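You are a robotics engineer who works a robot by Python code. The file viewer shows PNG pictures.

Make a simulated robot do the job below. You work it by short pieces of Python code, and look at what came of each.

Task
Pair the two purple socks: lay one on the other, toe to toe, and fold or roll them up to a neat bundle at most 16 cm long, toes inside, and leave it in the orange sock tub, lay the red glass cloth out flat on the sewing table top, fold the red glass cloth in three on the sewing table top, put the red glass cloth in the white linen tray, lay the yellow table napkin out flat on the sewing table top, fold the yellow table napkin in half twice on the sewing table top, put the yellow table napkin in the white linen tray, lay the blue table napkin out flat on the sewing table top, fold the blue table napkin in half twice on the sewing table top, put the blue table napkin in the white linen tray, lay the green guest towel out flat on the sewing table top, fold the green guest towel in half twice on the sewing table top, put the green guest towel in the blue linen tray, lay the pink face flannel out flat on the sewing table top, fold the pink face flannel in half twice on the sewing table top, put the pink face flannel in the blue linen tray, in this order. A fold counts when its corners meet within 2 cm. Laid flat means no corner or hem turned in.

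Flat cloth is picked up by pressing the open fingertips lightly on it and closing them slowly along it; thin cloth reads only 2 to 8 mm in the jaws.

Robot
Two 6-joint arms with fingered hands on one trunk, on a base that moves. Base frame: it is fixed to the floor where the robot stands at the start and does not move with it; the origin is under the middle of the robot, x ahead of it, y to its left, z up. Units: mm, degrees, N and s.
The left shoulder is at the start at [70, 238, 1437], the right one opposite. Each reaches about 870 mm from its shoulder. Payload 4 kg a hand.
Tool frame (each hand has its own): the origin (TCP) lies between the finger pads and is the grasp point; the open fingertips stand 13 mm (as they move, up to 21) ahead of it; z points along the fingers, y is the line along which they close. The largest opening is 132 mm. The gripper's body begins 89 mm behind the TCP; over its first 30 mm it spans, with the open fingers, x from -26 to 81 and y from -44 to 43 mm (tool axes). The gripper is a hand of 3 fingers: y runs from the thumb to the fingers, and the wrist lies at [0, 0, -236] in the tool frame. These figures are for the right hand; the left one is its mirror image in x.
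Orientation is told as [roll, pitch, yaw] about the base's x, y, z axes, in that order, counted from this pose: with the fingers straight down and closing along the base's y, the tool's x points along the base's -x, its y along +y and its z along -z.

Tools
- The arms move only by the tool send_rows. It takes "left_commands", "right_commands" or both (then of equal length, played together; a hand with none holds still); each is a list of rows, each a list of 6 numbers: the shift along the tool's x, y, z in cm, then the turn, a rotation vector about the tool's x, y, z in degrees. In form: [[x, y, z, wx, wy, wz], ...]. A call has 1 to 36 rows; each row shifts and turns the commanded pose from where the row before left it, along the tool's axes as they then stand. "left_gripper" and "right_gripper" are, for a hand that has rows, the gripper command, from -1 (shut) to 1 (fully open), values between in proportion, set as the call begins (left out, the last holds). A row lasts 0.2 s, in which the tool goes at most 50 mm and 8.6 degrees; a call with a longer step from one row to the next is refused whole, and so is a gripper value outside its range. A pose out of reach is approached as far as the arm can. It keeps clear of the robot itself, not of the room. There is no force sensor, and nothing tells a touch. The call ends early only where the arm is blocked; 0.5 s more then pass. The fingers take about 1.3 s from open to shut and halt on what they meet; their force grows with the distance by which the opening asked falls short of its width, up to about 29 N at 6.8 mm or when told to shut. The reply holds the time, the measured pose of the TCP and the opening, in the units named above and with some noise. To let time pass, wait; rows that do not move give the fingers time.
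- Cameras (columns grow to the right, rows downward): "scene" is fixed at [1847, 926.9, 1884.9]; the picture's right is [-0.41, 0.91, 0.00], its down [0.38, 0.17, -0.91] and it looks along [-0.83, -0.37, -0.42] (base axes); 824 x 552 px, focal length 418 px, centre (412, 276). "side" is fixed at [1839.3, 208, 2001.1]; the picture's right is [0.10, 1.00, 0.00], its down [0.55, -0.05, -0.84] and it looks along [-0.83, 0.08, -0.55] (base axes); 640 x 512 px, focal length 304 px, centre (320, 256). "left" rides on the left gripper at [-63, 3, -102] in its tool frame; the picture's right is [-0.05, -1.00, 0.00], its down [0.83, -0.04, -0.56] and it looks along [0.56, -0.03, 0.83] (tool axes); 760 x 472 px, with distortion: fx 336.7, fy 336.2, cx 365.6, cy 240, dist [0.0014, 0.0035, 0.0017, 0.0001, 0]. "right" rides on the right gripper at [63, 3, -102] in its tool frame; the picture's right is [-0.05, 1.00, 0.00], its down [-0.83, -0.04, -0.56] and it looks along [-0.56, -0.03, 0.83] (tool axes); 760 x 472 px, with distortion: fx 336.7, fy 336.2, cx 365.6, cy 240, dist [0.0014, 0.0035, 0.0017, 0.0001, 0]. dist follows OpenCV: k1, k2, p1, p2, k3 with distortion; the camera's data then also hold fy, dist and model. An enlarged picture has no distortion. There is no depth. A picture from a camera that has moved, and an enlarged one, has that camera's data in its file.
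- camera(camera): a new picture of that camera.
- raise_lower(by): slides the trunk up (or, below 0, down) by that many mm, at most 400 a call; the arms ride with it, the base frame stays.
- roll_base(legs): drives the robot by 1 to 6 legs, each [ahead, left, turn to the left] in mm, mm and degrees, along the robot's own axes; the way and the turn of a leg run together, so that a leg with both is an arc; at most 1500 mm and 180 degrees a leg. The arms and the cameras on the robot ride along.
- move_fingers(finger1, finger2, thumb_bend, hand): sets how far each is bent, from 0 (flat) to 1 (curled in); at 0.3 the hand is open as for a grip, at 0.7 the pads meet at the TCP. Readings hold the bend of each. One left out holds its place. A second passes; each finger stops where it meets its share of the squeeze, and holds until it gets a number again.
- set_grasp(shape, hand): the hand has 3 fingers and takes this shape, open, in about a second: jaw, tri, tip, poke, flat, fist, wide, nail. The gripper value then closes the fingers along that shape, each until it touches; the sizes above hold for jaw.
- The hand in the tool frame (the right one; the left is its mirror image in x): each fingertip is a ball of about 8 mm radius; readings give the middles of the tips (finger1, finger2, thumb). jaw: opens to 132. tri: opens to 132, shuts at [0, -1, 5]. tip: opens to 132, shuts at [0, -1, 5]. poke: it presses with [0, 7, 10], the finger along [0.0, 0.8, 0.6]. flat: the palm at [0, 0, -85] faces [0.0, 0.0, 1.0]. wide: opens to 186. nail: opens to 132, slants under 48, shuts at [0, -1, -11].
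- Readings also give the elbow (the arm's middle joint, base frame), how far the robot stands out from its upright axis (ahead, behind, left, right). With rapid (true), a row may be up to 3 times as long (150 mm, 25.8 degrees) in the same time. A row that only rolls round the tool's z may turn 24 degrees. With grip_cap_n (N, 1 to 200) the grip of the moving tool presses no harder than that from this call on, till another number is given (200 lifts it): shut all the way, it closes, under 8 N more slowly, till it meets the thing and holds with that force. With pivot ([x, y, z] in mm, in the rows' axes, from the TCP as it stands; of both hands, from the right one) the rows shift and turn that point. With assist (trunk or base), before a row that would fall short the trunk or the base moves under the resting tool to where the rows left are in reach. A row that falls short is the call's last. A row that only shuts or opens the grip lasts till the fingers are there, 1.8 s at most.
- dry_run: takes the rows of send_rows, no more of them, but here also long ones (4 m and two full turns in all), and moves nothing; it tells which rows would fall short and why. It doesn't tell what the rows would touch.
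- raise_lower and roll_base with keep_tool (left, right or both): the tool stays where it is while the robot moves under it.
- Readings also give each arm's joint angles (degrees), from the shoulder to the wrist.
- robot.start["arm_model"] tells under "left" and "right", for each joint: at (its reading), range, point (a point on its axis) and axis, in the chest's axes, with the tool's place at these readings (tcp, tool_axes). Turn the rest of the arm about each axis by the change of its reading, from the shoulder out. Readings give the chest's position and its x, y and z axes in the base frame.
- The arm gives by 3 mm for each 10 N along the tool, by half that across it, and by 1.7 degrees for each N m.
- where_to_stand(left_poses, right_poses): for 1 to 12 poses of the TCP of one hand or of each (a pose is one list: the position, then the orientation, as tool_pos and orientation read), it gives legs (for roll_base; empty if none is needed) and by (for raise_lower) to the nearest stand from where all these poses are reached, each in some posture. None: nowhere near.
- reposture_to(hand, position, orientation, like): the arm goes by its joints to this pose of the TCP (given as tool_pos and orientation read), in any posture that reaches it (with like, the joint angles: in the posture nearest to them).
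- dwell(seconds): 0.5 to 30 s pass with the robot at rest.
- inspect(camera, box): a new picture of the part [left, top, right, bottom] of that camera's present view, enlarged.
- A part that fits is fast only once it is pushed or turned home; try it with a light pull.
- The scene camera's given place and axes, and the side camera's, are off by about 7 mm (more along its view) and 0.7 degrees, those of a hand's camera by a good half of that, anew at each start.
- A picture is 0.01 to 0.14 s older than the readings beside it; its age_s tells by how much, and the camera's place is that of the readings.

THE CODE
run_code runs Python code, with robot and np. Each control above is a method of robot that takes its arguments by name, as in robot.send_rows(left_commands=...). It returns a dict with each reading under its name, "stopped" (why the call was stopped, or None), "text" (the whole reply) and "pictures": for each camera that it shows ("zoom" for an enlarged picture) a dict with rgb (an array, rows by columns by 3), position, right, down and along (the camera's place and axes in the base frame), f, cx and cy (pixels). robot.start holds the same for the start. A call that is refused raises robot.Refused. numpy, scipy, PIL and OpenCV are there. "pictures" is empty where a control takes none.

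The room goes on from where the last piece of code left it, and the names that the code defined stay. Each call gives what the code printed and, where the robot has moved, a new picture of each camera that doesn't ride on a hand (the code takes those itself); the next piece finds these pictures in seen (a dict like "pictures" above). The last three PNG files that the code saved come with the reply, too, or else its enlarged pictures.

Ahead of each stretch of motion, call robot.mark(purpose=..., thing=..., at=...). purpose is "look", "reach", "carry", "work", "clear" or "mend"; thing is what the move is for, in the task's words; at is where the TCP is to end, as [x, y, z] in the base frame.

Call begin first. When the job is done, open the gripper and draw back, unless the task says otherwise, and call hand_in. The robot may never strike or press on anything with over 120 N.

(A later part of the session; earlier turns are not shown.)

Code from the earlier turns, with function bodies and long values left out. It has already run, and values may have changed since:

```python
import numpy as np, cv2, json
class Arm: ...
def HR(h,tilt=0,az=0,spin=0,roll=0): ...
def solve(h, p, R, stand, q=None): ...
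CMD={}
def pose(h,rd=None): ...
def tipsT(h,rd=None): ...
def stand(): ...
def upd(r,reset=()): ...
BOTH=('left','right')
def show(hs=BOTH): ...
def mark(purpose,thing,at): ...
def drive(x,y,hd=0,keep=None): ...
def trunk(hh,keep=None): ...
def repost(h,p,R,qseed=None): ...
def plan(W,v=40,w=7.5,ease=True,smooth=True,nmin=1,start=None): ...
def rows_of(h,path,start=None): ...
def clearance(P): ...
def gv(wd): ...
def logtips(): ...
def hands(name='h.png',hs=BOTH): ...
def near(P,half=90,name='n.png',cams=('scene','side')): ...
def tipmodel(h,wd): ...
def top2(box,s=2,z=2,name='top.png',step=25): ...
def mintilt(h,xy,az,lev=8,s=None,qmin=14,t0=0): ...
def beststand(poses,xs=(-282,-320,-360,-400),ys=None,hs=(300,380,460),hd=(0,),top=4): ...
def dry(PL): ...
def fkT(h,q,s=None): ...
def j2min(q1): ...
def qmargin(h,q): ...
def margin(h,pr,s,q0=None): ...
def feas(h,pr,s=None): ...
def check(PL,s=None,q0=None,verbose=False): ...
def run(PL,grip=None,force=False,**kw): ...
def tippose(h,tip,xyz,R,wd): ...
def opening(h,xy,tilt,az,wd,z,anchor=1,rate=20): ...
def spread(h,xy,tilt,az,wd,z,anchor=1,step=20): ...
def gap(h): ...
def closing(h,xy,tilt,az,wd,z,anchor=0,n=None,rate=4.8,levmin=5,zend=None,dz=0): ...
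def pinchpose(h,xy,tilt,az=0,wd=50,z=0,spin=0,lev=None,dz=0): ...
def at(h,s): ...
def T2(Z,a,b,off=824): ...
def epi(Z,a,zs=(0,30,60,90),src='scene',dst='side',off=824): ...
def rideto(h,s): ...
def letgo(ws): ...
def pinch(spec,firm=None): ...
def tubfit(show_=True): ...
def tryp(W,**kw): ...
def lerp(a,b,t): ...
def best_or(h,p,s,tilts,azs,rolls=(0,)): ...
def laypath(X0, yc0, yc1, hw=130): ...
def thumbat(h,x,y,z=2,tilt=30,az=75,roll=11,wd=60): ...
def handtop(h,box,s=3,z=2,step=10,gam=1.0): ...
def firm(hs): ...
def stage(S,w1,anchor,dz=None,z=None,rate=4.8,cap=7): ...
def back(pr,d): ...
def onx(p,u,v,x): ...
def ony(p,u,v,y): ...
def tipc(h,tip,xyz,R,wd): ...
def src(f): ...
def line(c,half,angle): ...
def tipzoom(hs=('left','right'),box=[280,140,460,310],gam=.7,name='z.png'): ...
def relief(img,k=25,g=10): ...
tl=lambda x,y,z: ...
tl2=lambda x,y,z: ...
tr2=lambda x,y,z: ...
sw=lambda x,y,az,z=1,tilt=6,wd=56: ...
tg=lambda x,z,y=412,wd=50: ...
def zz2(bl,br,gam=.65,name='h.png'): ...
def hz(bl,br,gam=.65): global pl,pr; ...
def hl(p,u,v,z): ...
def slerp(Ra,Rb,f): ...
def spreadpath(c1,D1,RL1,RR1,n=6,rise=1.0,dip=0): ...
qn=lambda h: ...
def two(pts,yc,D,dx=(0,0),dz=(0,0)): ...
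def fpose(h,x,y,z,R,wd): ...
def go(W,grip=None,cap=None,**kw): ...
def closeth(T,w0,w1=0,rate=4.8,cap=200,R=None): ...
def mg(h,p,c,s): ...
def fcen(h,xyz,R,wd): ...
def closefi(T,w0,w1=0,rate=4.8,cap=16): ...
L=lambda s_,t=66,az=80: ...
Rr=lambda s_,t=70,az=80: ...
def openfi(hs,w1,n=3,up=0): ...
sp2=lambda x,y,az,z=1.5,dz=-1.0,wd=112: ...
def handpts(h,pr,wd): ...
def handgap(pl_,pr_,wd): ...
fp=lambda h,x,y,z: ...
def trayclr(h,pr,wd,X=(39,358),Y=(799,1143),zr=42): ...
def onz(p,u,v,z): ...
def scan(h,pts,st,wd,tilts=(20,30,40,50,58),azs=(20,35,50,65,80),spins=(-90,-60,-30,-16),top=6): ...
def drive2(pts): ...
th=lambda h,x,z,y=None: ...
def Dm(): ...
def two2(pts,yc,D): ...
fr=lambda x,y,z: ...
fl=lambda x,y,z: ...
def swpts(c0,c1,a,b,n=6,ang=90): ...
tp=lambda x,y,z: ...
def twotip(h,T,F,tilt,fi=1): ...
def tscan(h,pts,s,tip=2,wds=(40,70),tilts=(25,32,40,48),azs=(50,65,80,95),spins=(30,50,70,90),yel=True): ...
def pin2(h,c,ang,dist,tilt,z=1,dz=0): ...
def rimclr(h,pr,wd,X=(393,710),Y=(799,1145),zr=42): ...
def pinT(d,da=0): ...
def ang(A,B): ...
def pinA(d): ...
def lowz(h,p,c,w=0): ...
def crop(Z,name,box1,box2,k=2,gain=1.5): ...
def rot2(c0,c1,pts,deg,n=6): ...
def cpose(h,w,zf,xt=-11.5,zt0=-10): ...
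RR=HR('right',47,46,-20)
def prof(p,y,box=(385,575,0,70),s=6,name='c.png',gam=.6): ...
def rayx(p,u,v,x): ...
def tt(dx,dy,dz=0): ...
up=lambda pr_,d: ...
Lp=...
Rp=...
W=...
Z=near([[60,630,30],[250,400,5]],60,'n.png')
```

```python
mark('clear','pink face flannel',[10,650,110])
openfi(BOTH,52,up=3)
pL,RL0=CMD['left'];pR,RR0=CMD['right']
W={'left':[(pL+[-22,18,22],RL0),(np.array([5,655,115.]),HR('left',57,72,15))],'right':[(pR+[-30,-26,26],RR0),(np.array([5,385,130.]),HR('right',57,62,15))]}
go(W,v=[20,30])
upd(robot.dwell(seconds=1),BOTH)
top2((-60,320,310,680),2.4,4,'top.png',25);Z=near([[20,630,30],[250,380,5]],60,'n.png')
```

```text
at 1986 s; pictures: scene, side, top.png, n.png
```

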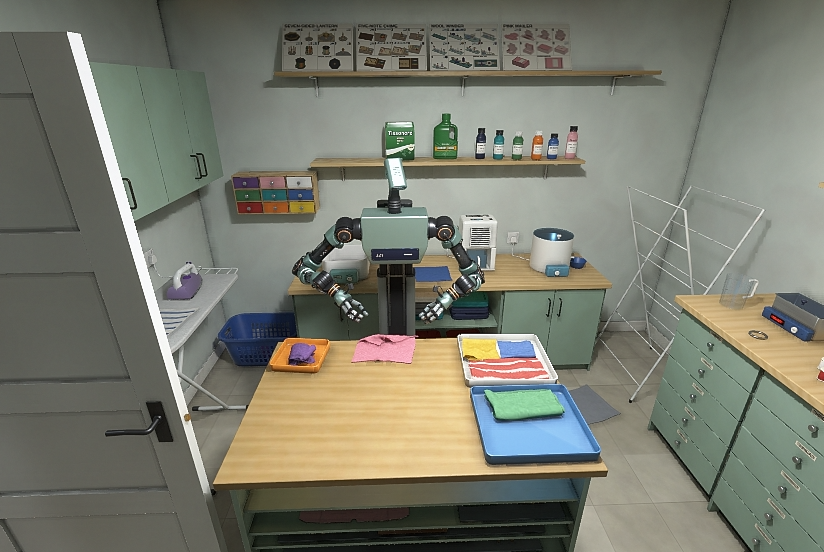

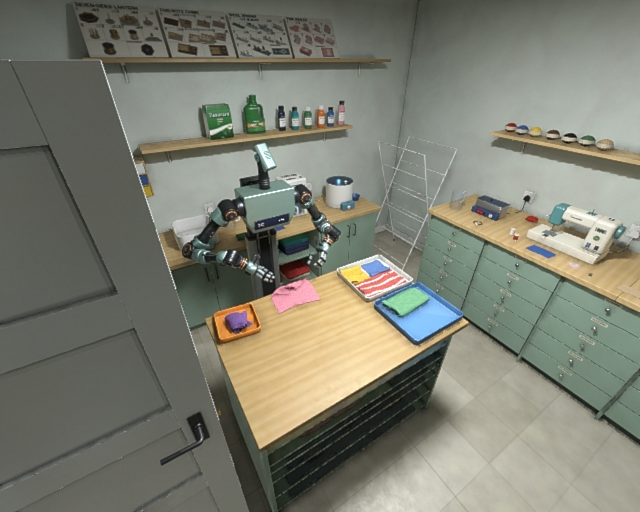

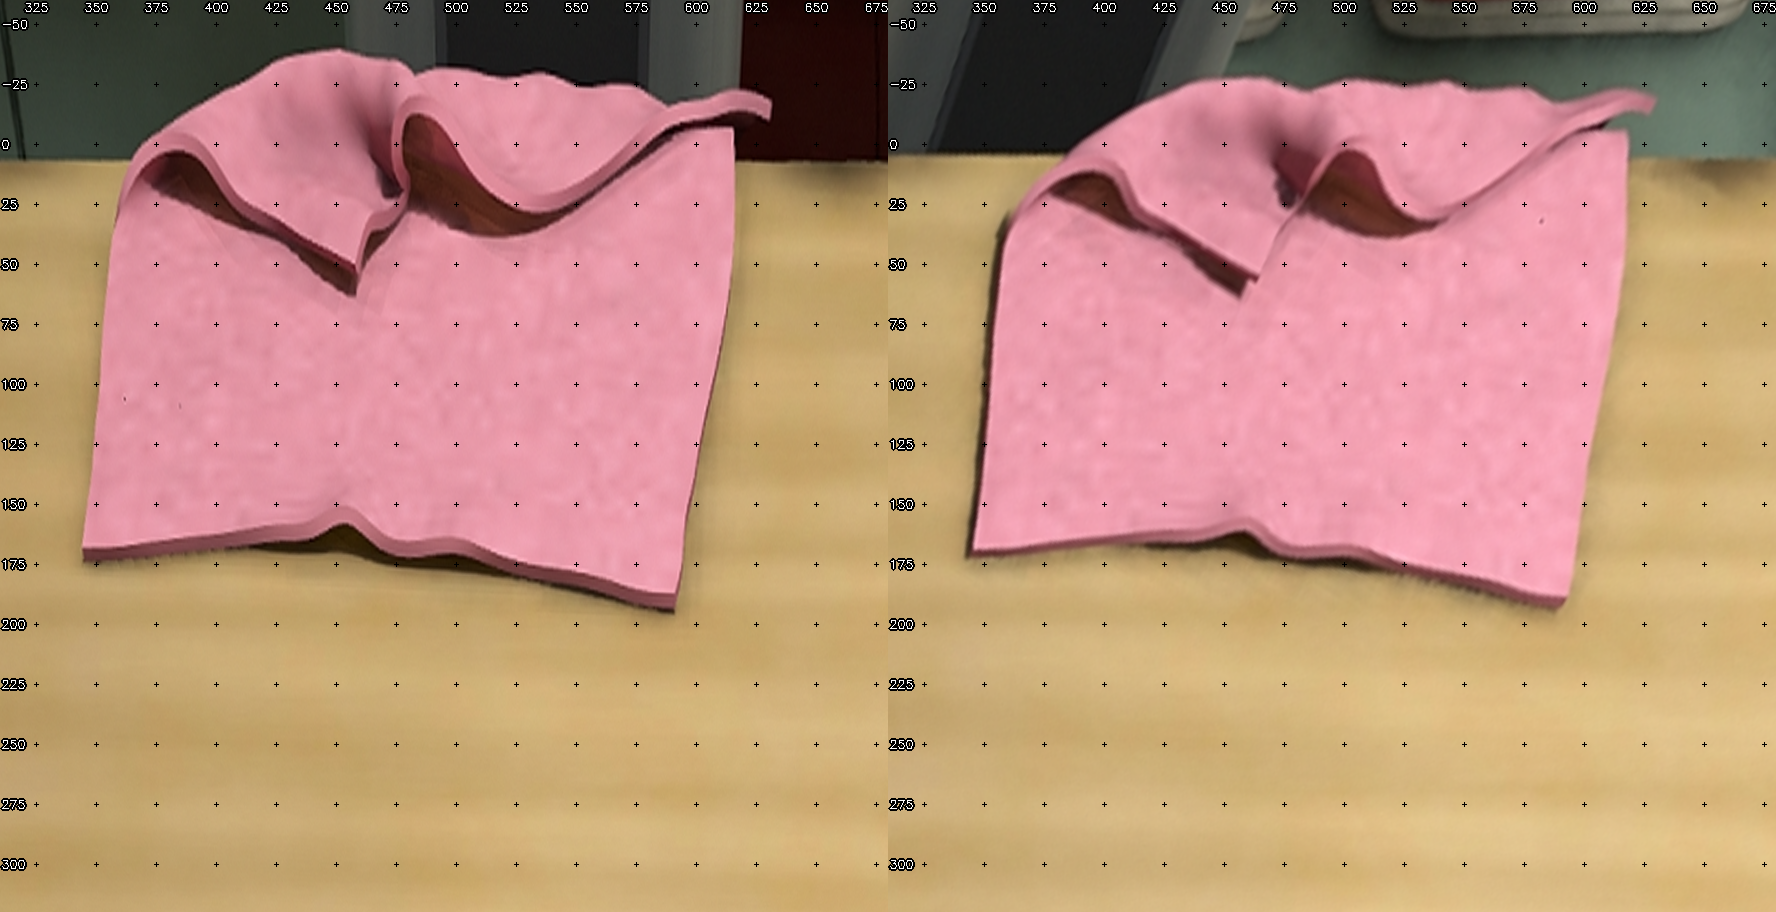

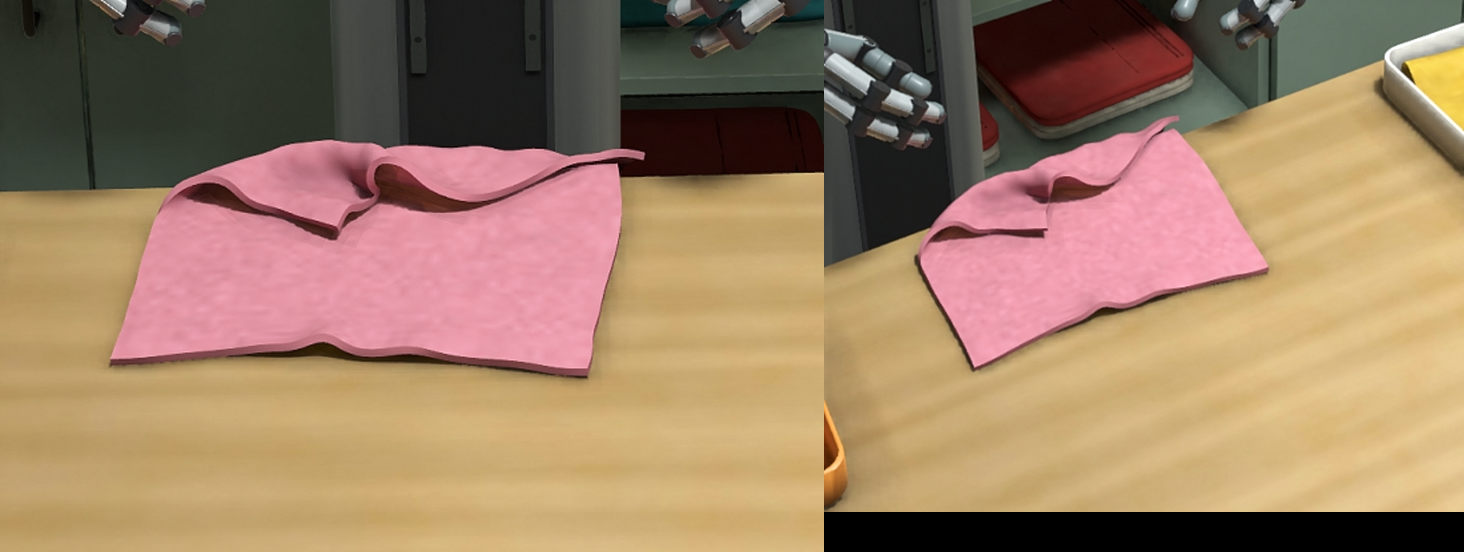

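```python
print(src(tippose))
print(T2(Z,(336,228),(1046,230)),T2(Z,(643,154),(1178,118)),T2(Z,(385,167),(1060,180)),T2(Z,(205,181),(945,228)))
S0=stand()
for a in ((56,82,-16),(56,75,-30),(56,68,-30),(60,70,-40),(62,62,-35)):
    R_=HR('right',*a)
    print(a,[round(margin('right',tippose('right',1,[x,y,8],R_,60),S0,qn('right'))) for x,y in((88,478),(55,455),(10,425),(-45,390))], (R_@(tipmodel('right',60)-tipmodel('right',60)[1]).T).T.round(0).tolist())
RL=HR('left',56,80,-16)
print(margin('left',fl(140,548,2.5),S0,qn('left')),margin('left',fl(232,560,2.5),S0,qn('left')))
P=hands('h.png')
```

```text
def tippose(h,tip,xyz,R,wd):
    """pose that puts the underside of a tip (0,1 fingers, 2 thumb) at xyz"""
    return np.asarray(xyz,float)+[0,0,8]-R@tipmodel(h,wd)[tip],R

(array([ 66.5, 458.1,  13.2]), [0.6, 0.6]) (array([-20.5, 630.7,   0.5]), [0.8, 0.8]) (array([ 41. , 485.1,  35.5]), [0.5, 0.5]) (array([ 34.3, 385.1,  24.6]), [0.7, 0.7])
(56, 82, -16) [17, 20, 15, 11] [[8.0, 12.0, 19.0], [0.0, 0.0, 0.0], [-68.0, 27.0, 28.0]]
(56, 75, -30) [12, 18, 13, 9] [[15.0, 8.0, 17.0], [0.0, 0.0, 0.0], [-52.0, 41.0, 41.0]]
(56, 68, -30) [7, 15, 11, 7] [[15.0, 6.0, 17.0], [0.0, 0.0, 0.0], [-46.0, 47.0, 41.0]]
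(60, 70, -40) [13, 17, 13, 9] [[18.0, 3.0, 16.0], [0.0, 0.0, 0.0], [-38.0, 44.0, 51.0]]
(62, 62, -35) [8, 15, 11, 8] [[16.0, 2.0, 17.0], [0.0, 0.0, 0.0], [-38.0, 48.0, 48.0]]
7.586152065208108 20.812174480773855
at 1986 s; pictures: h.png
```

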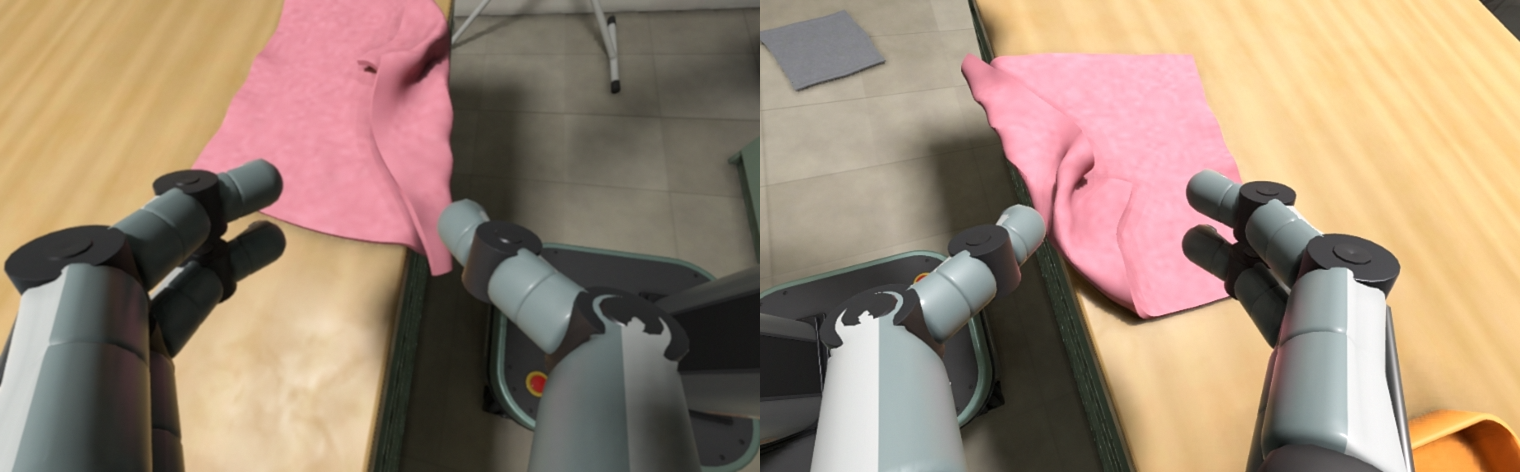

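```python
Rs=HR('right',60,70,-40);fs=lambda x,y,z:tippose('right',1,[x,y,z],Rs,60)
print(handgap(fl(155,565,2.5),fs(92,470,7),40))
mark('mend','pink face flannel: open the turned-in flap',fs(92,470,7)[0])
go({'left':[fl(140,585,55),fl(155,565,14),fl(155,565,2.5)],'right':[fs(75,450,70),fs(94,470,25),fs(92,470,7.5)]},grip={'left':20,'right':60},v=[35,22,9])
print(tipsT('left').round(0),tipsT('right').round(0))
go({'right':[fs(58,452,7),fs(12,425,8),fs(-20,406,9)]},v=[10,12,12])
Z=near([[-20,630,30],[180,350,5]],60,'n.png');P=hands('h.png')
```

```text
49.41641546560953
[[166. 554.  30.]
 [156. 565.  11.]
 [128. 548.  29.]] [[109. 472.  33.]
 [ 91. 469.  17.]
 [ 52. 512.  69.]]
at 1994 s; pictures: scene, side, n.png, h.png
```

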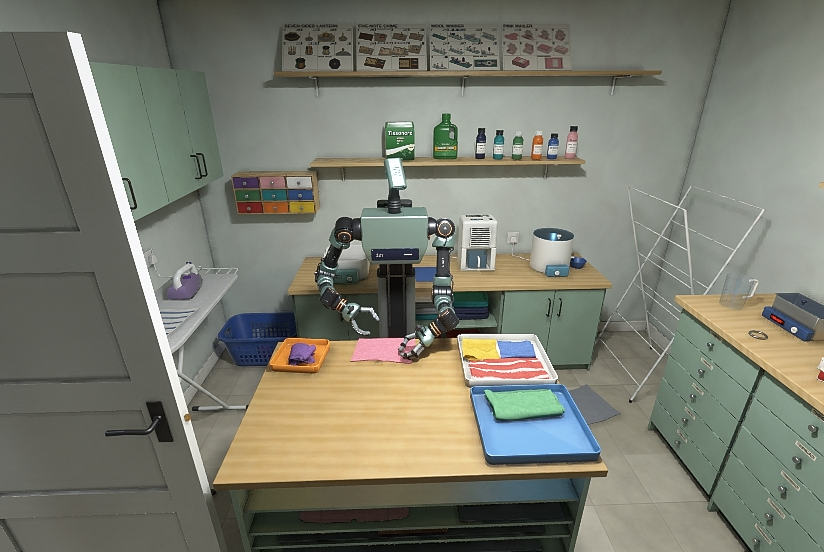

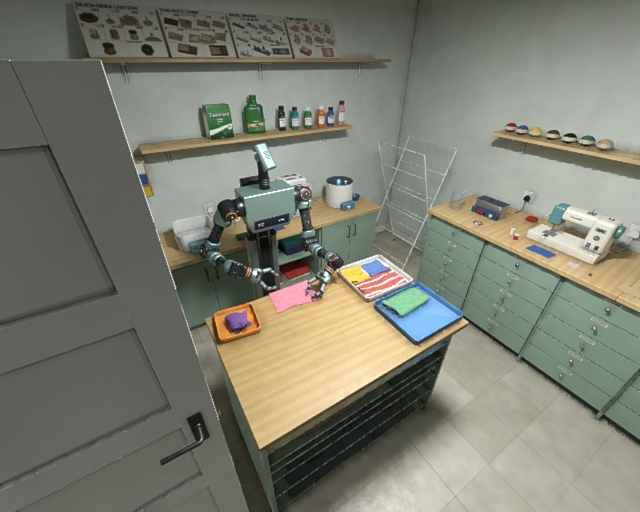

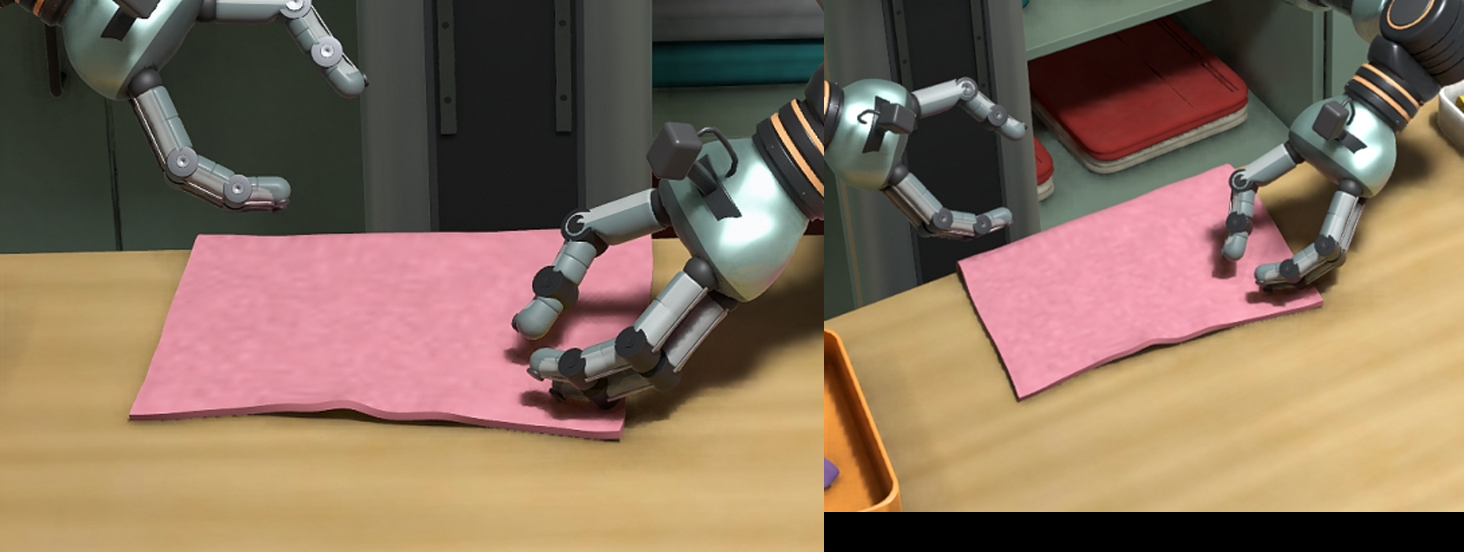

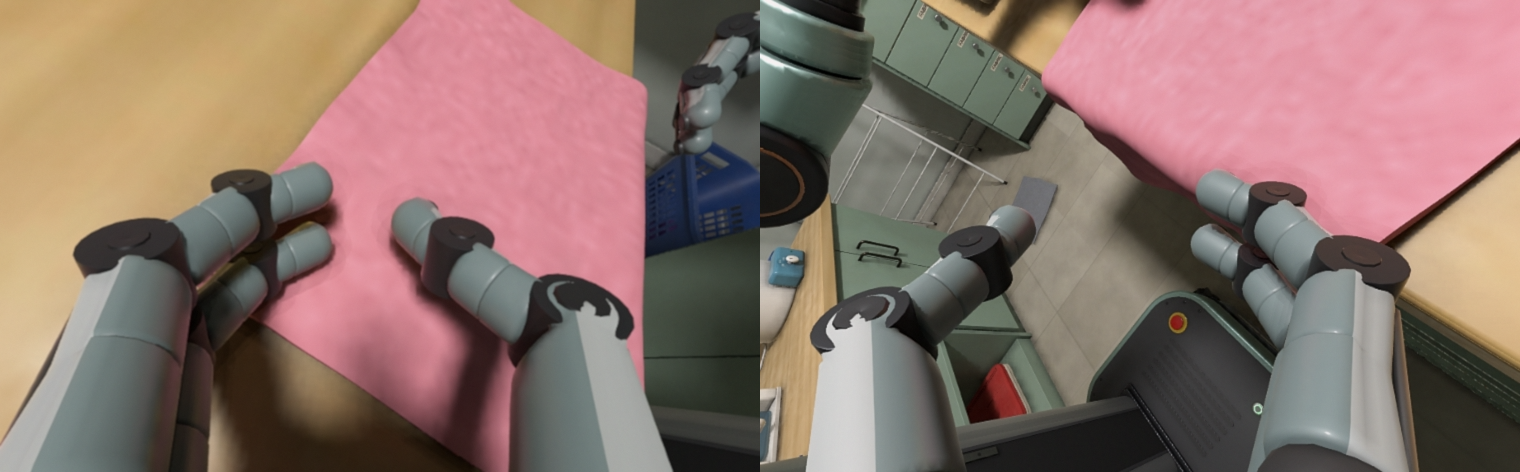

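```python
top2((-60,320,310,680),2.4,4,'top0.png',25)
mark('work','pink face flannel: lay flat',fr(233,414,2.5)[0])
go({'right':[(fs(-10,395,45)[0],slerp(Rs,RR,.3)),fr(100,376,45),fr(140,372,14),fr(140,372,2.5)]},grip={'right':20},v=[20,35,22,9])
go({'left':[fl(185,578,2.5),fl(232,616,2.5)],'right':[fr(180,382,2.5),fr(233,413,2.5)]},v=[11,11])
top2((-40,340,330,700),2.4,4,'top.png',25)
```

```text
at 2001 s; pictures: scene, side, top0.png, top.png
```

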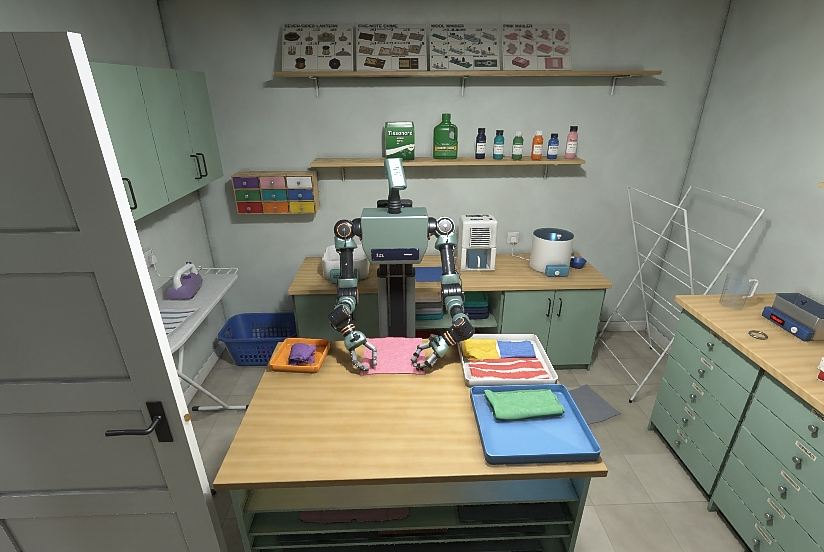

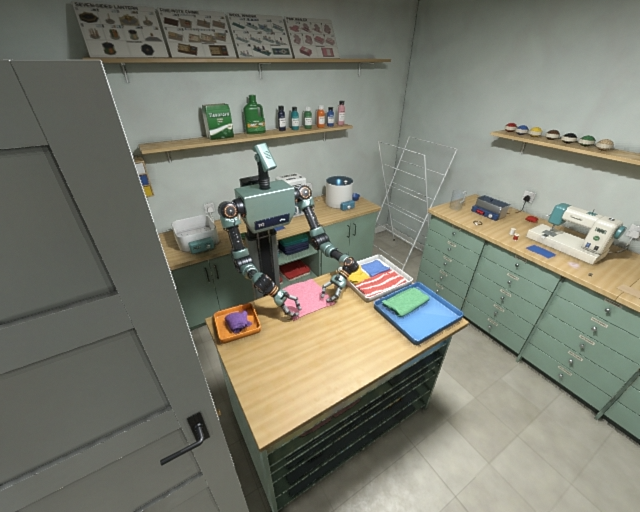

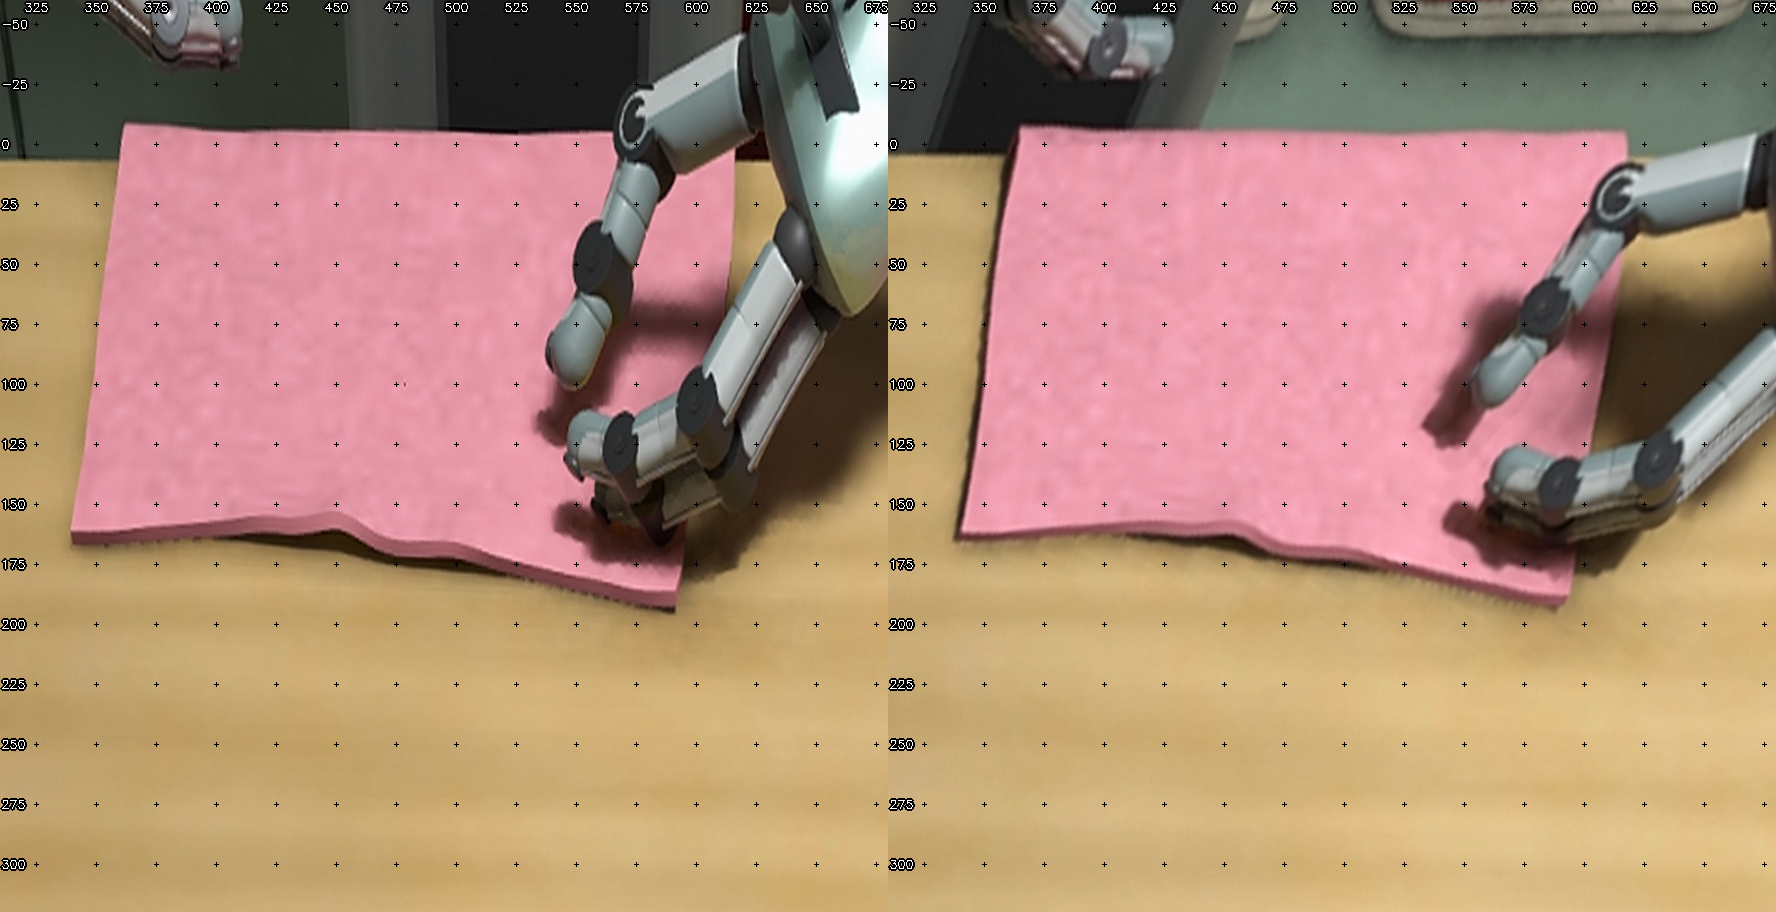

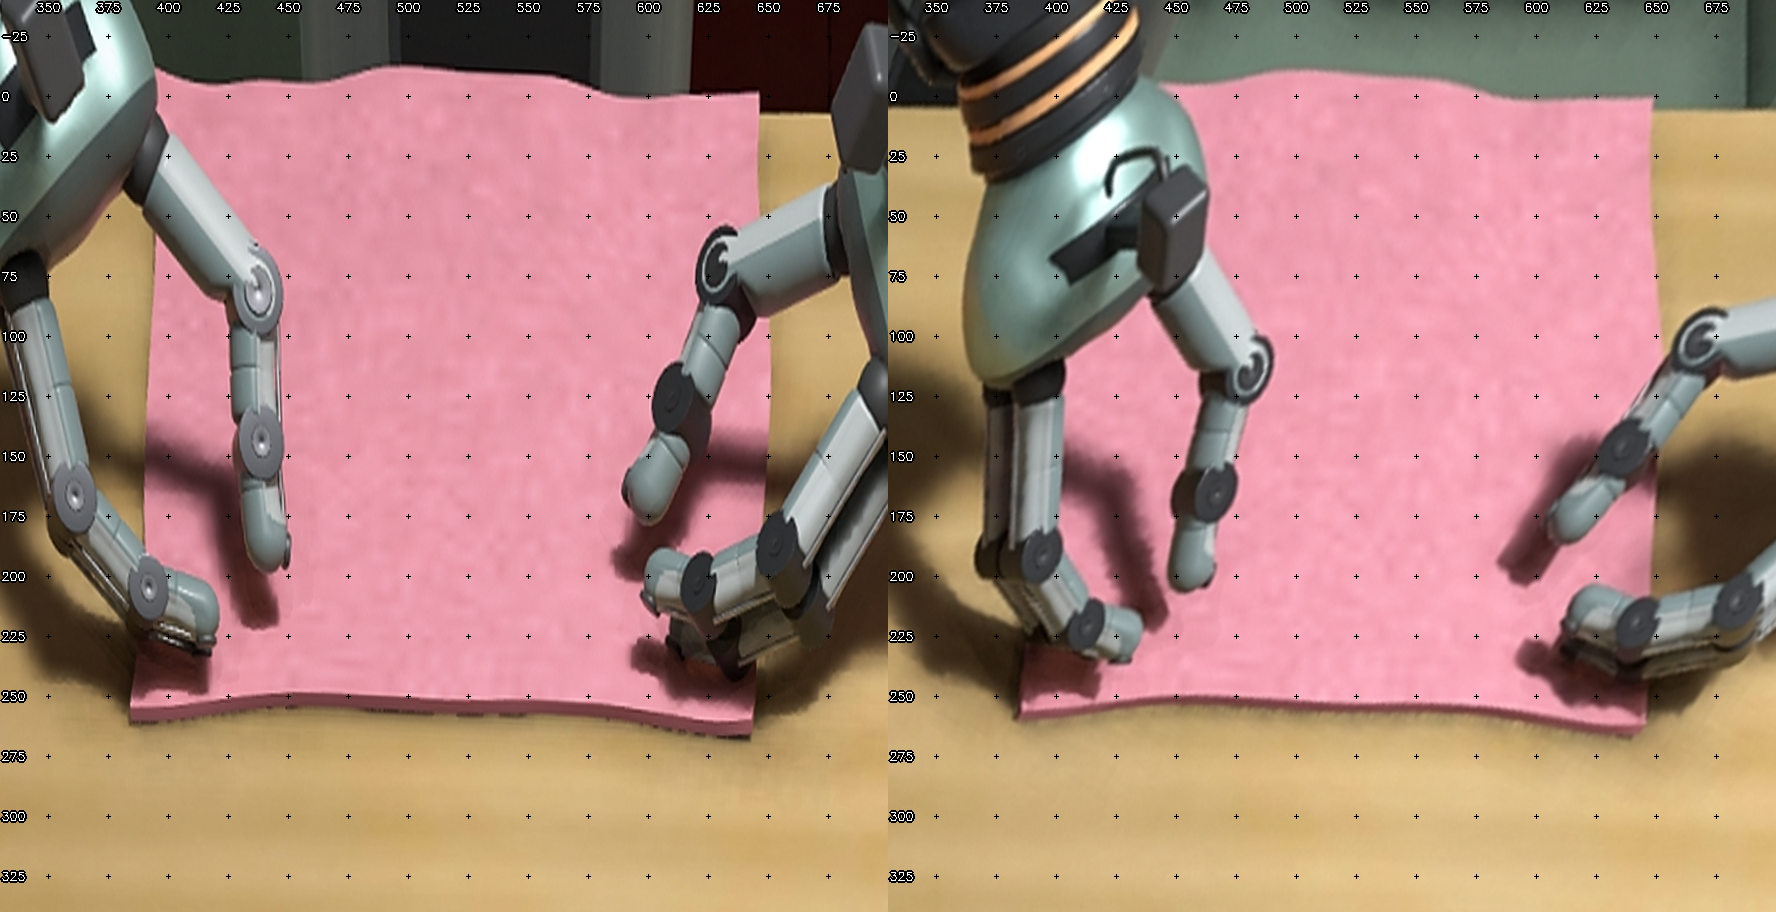

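```python
go({'left':[fl(249,616,2.5)],'right':[fr(256,413,2.5)]},v=9)
mark('clear','pink face flannel',fl(110,620,70)[0])
go({'left':[fl(248,616,25),fl(190,620,65),fl(90,622,65)],'right':[fr(255,413,25),fr(190,414,65),fr(90,415,65)]},v=[15,35,35])
upd(robot.dwell(seconds=1.5),BOTH)
top2((-40,340,330,700),2.4,4,'top.png',25);Z=near([[20,630,10],[270,400,5]],50,'n.png');P=hands('h.png')
```

```text
at 2006 s; pictures: scene, side, top.png, n.png, h.png
```

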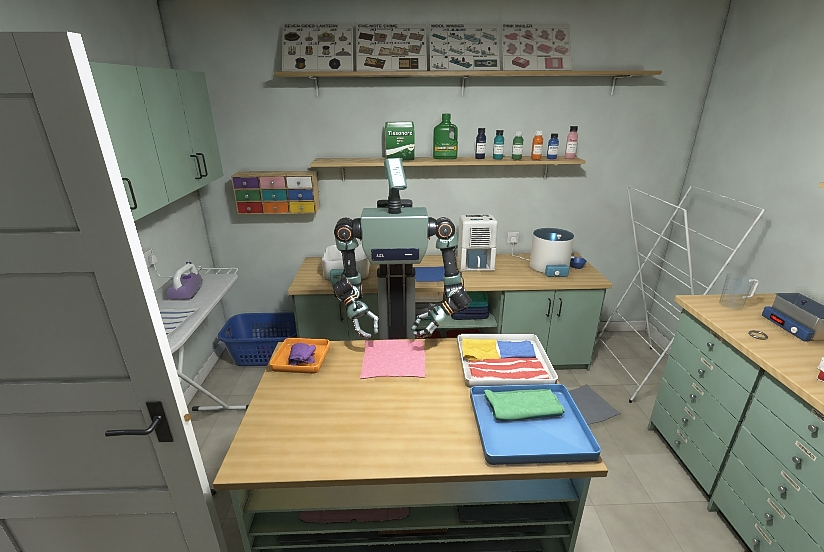

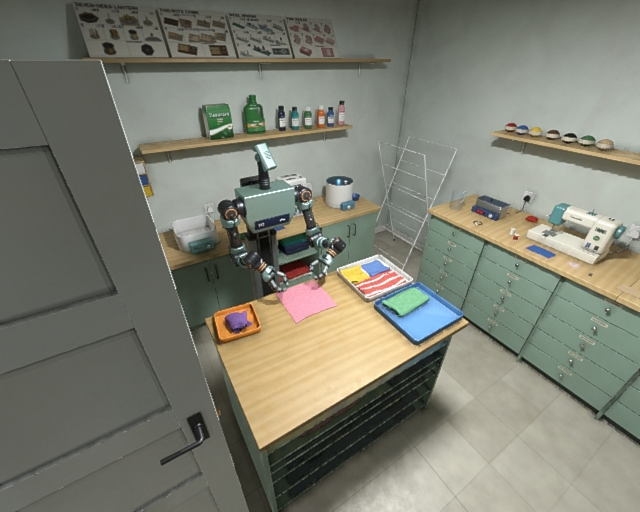

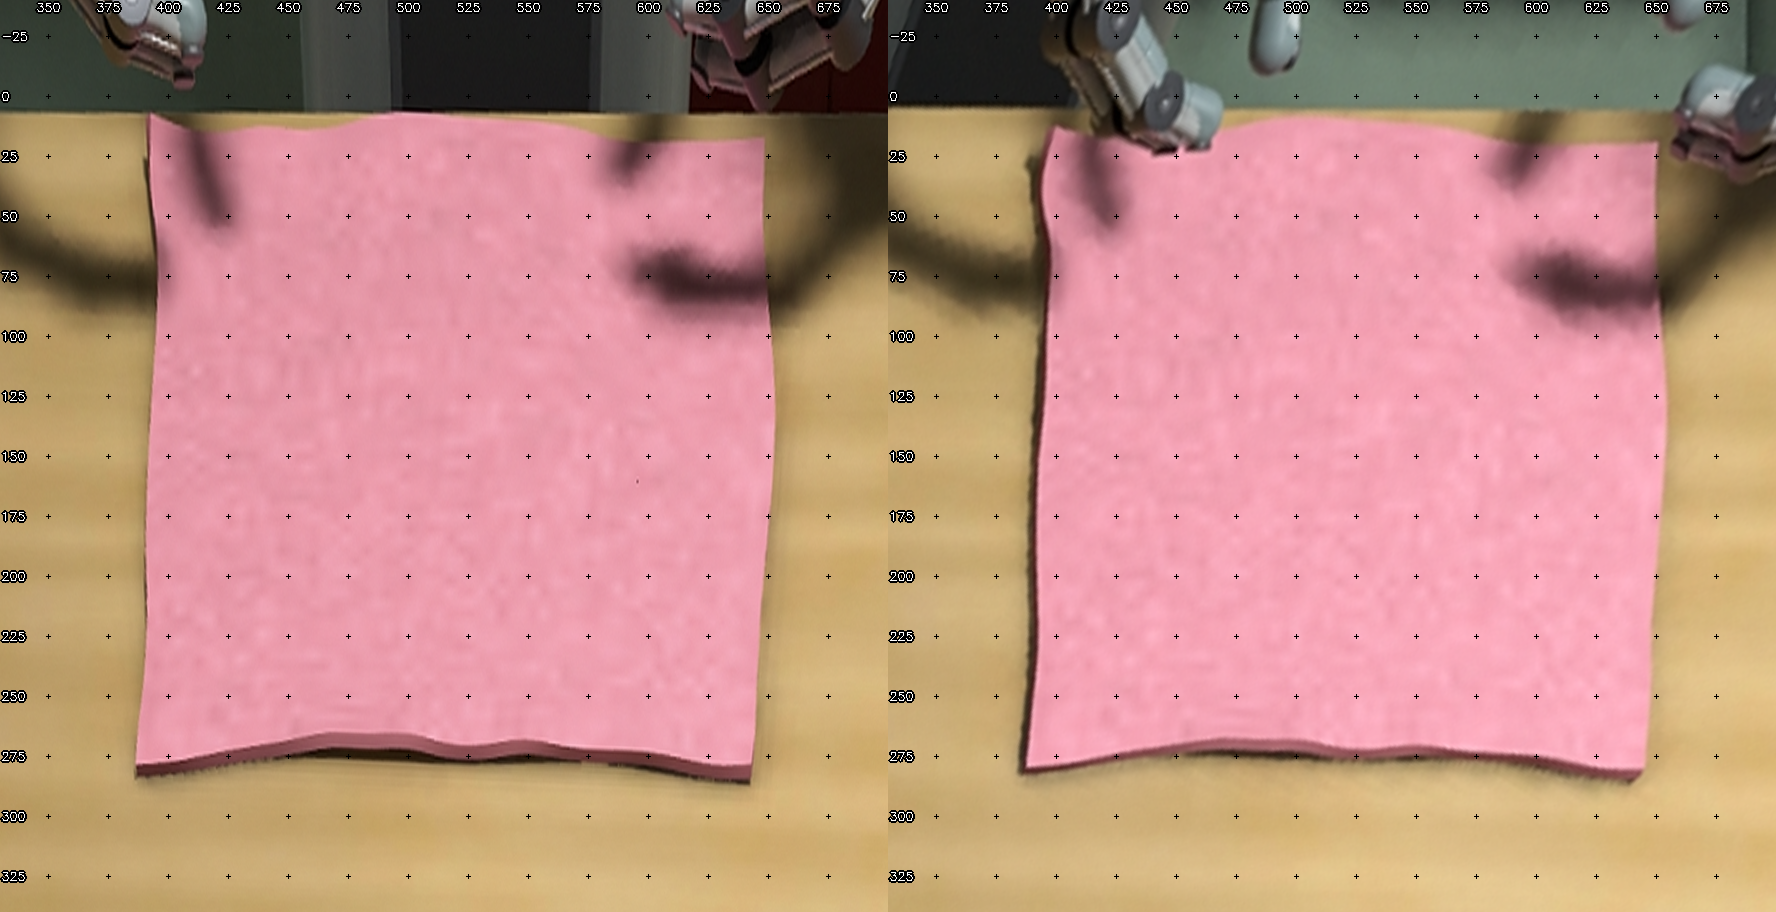

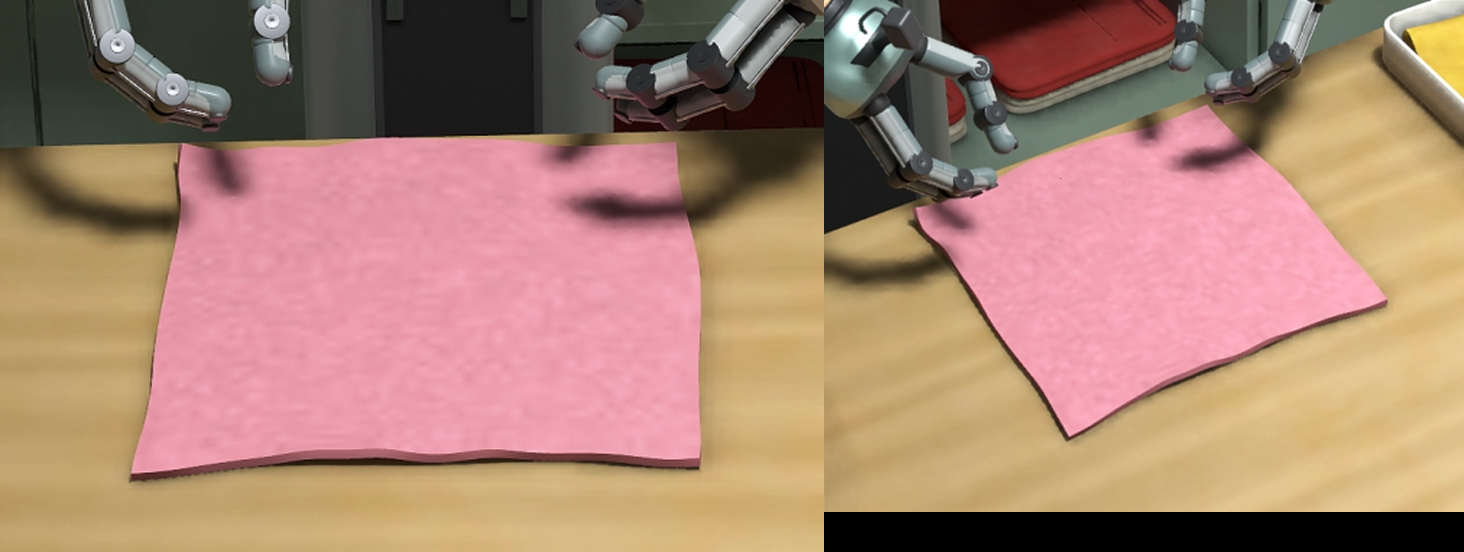

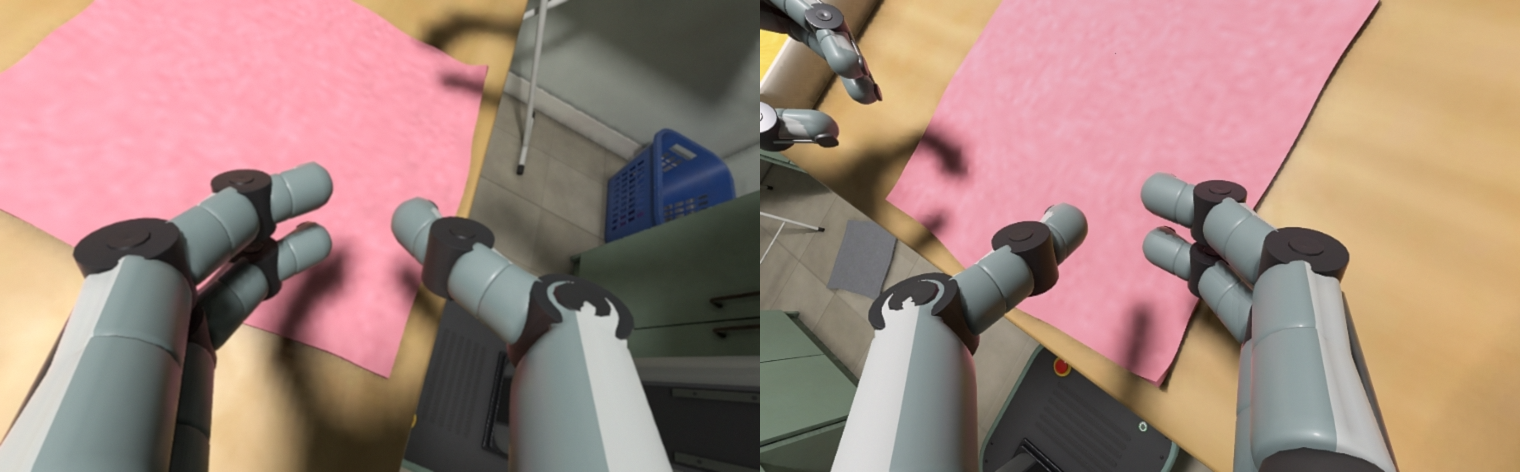

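```python
mark('work','pink face flannel: first fold',fl(22,622,2.5)[0])
go({'left':[fl(76,622,16),fl(74,622,2.5)],'right':[fr(74,417,16),fr(72,417,2.5)]},v=[25,9])
go({'left':[fl(22,622,2.5)],'right':[fr(22,416,2.5)]},v=10)
go({'left':[fl(22,622,14),fl(5,626,45)],'right':[fr(22,416,14),fr(5,412,45)]},v=[10,22])
top2((-60,340,310,700),2.4,4,'top.png',25);P=hands('h.png');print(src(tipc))
```

```text
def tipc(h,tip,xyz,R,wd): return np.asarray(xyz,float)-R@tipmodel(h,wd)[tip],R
at 2010 s; pictures: scene, side, top.png, h.png
```

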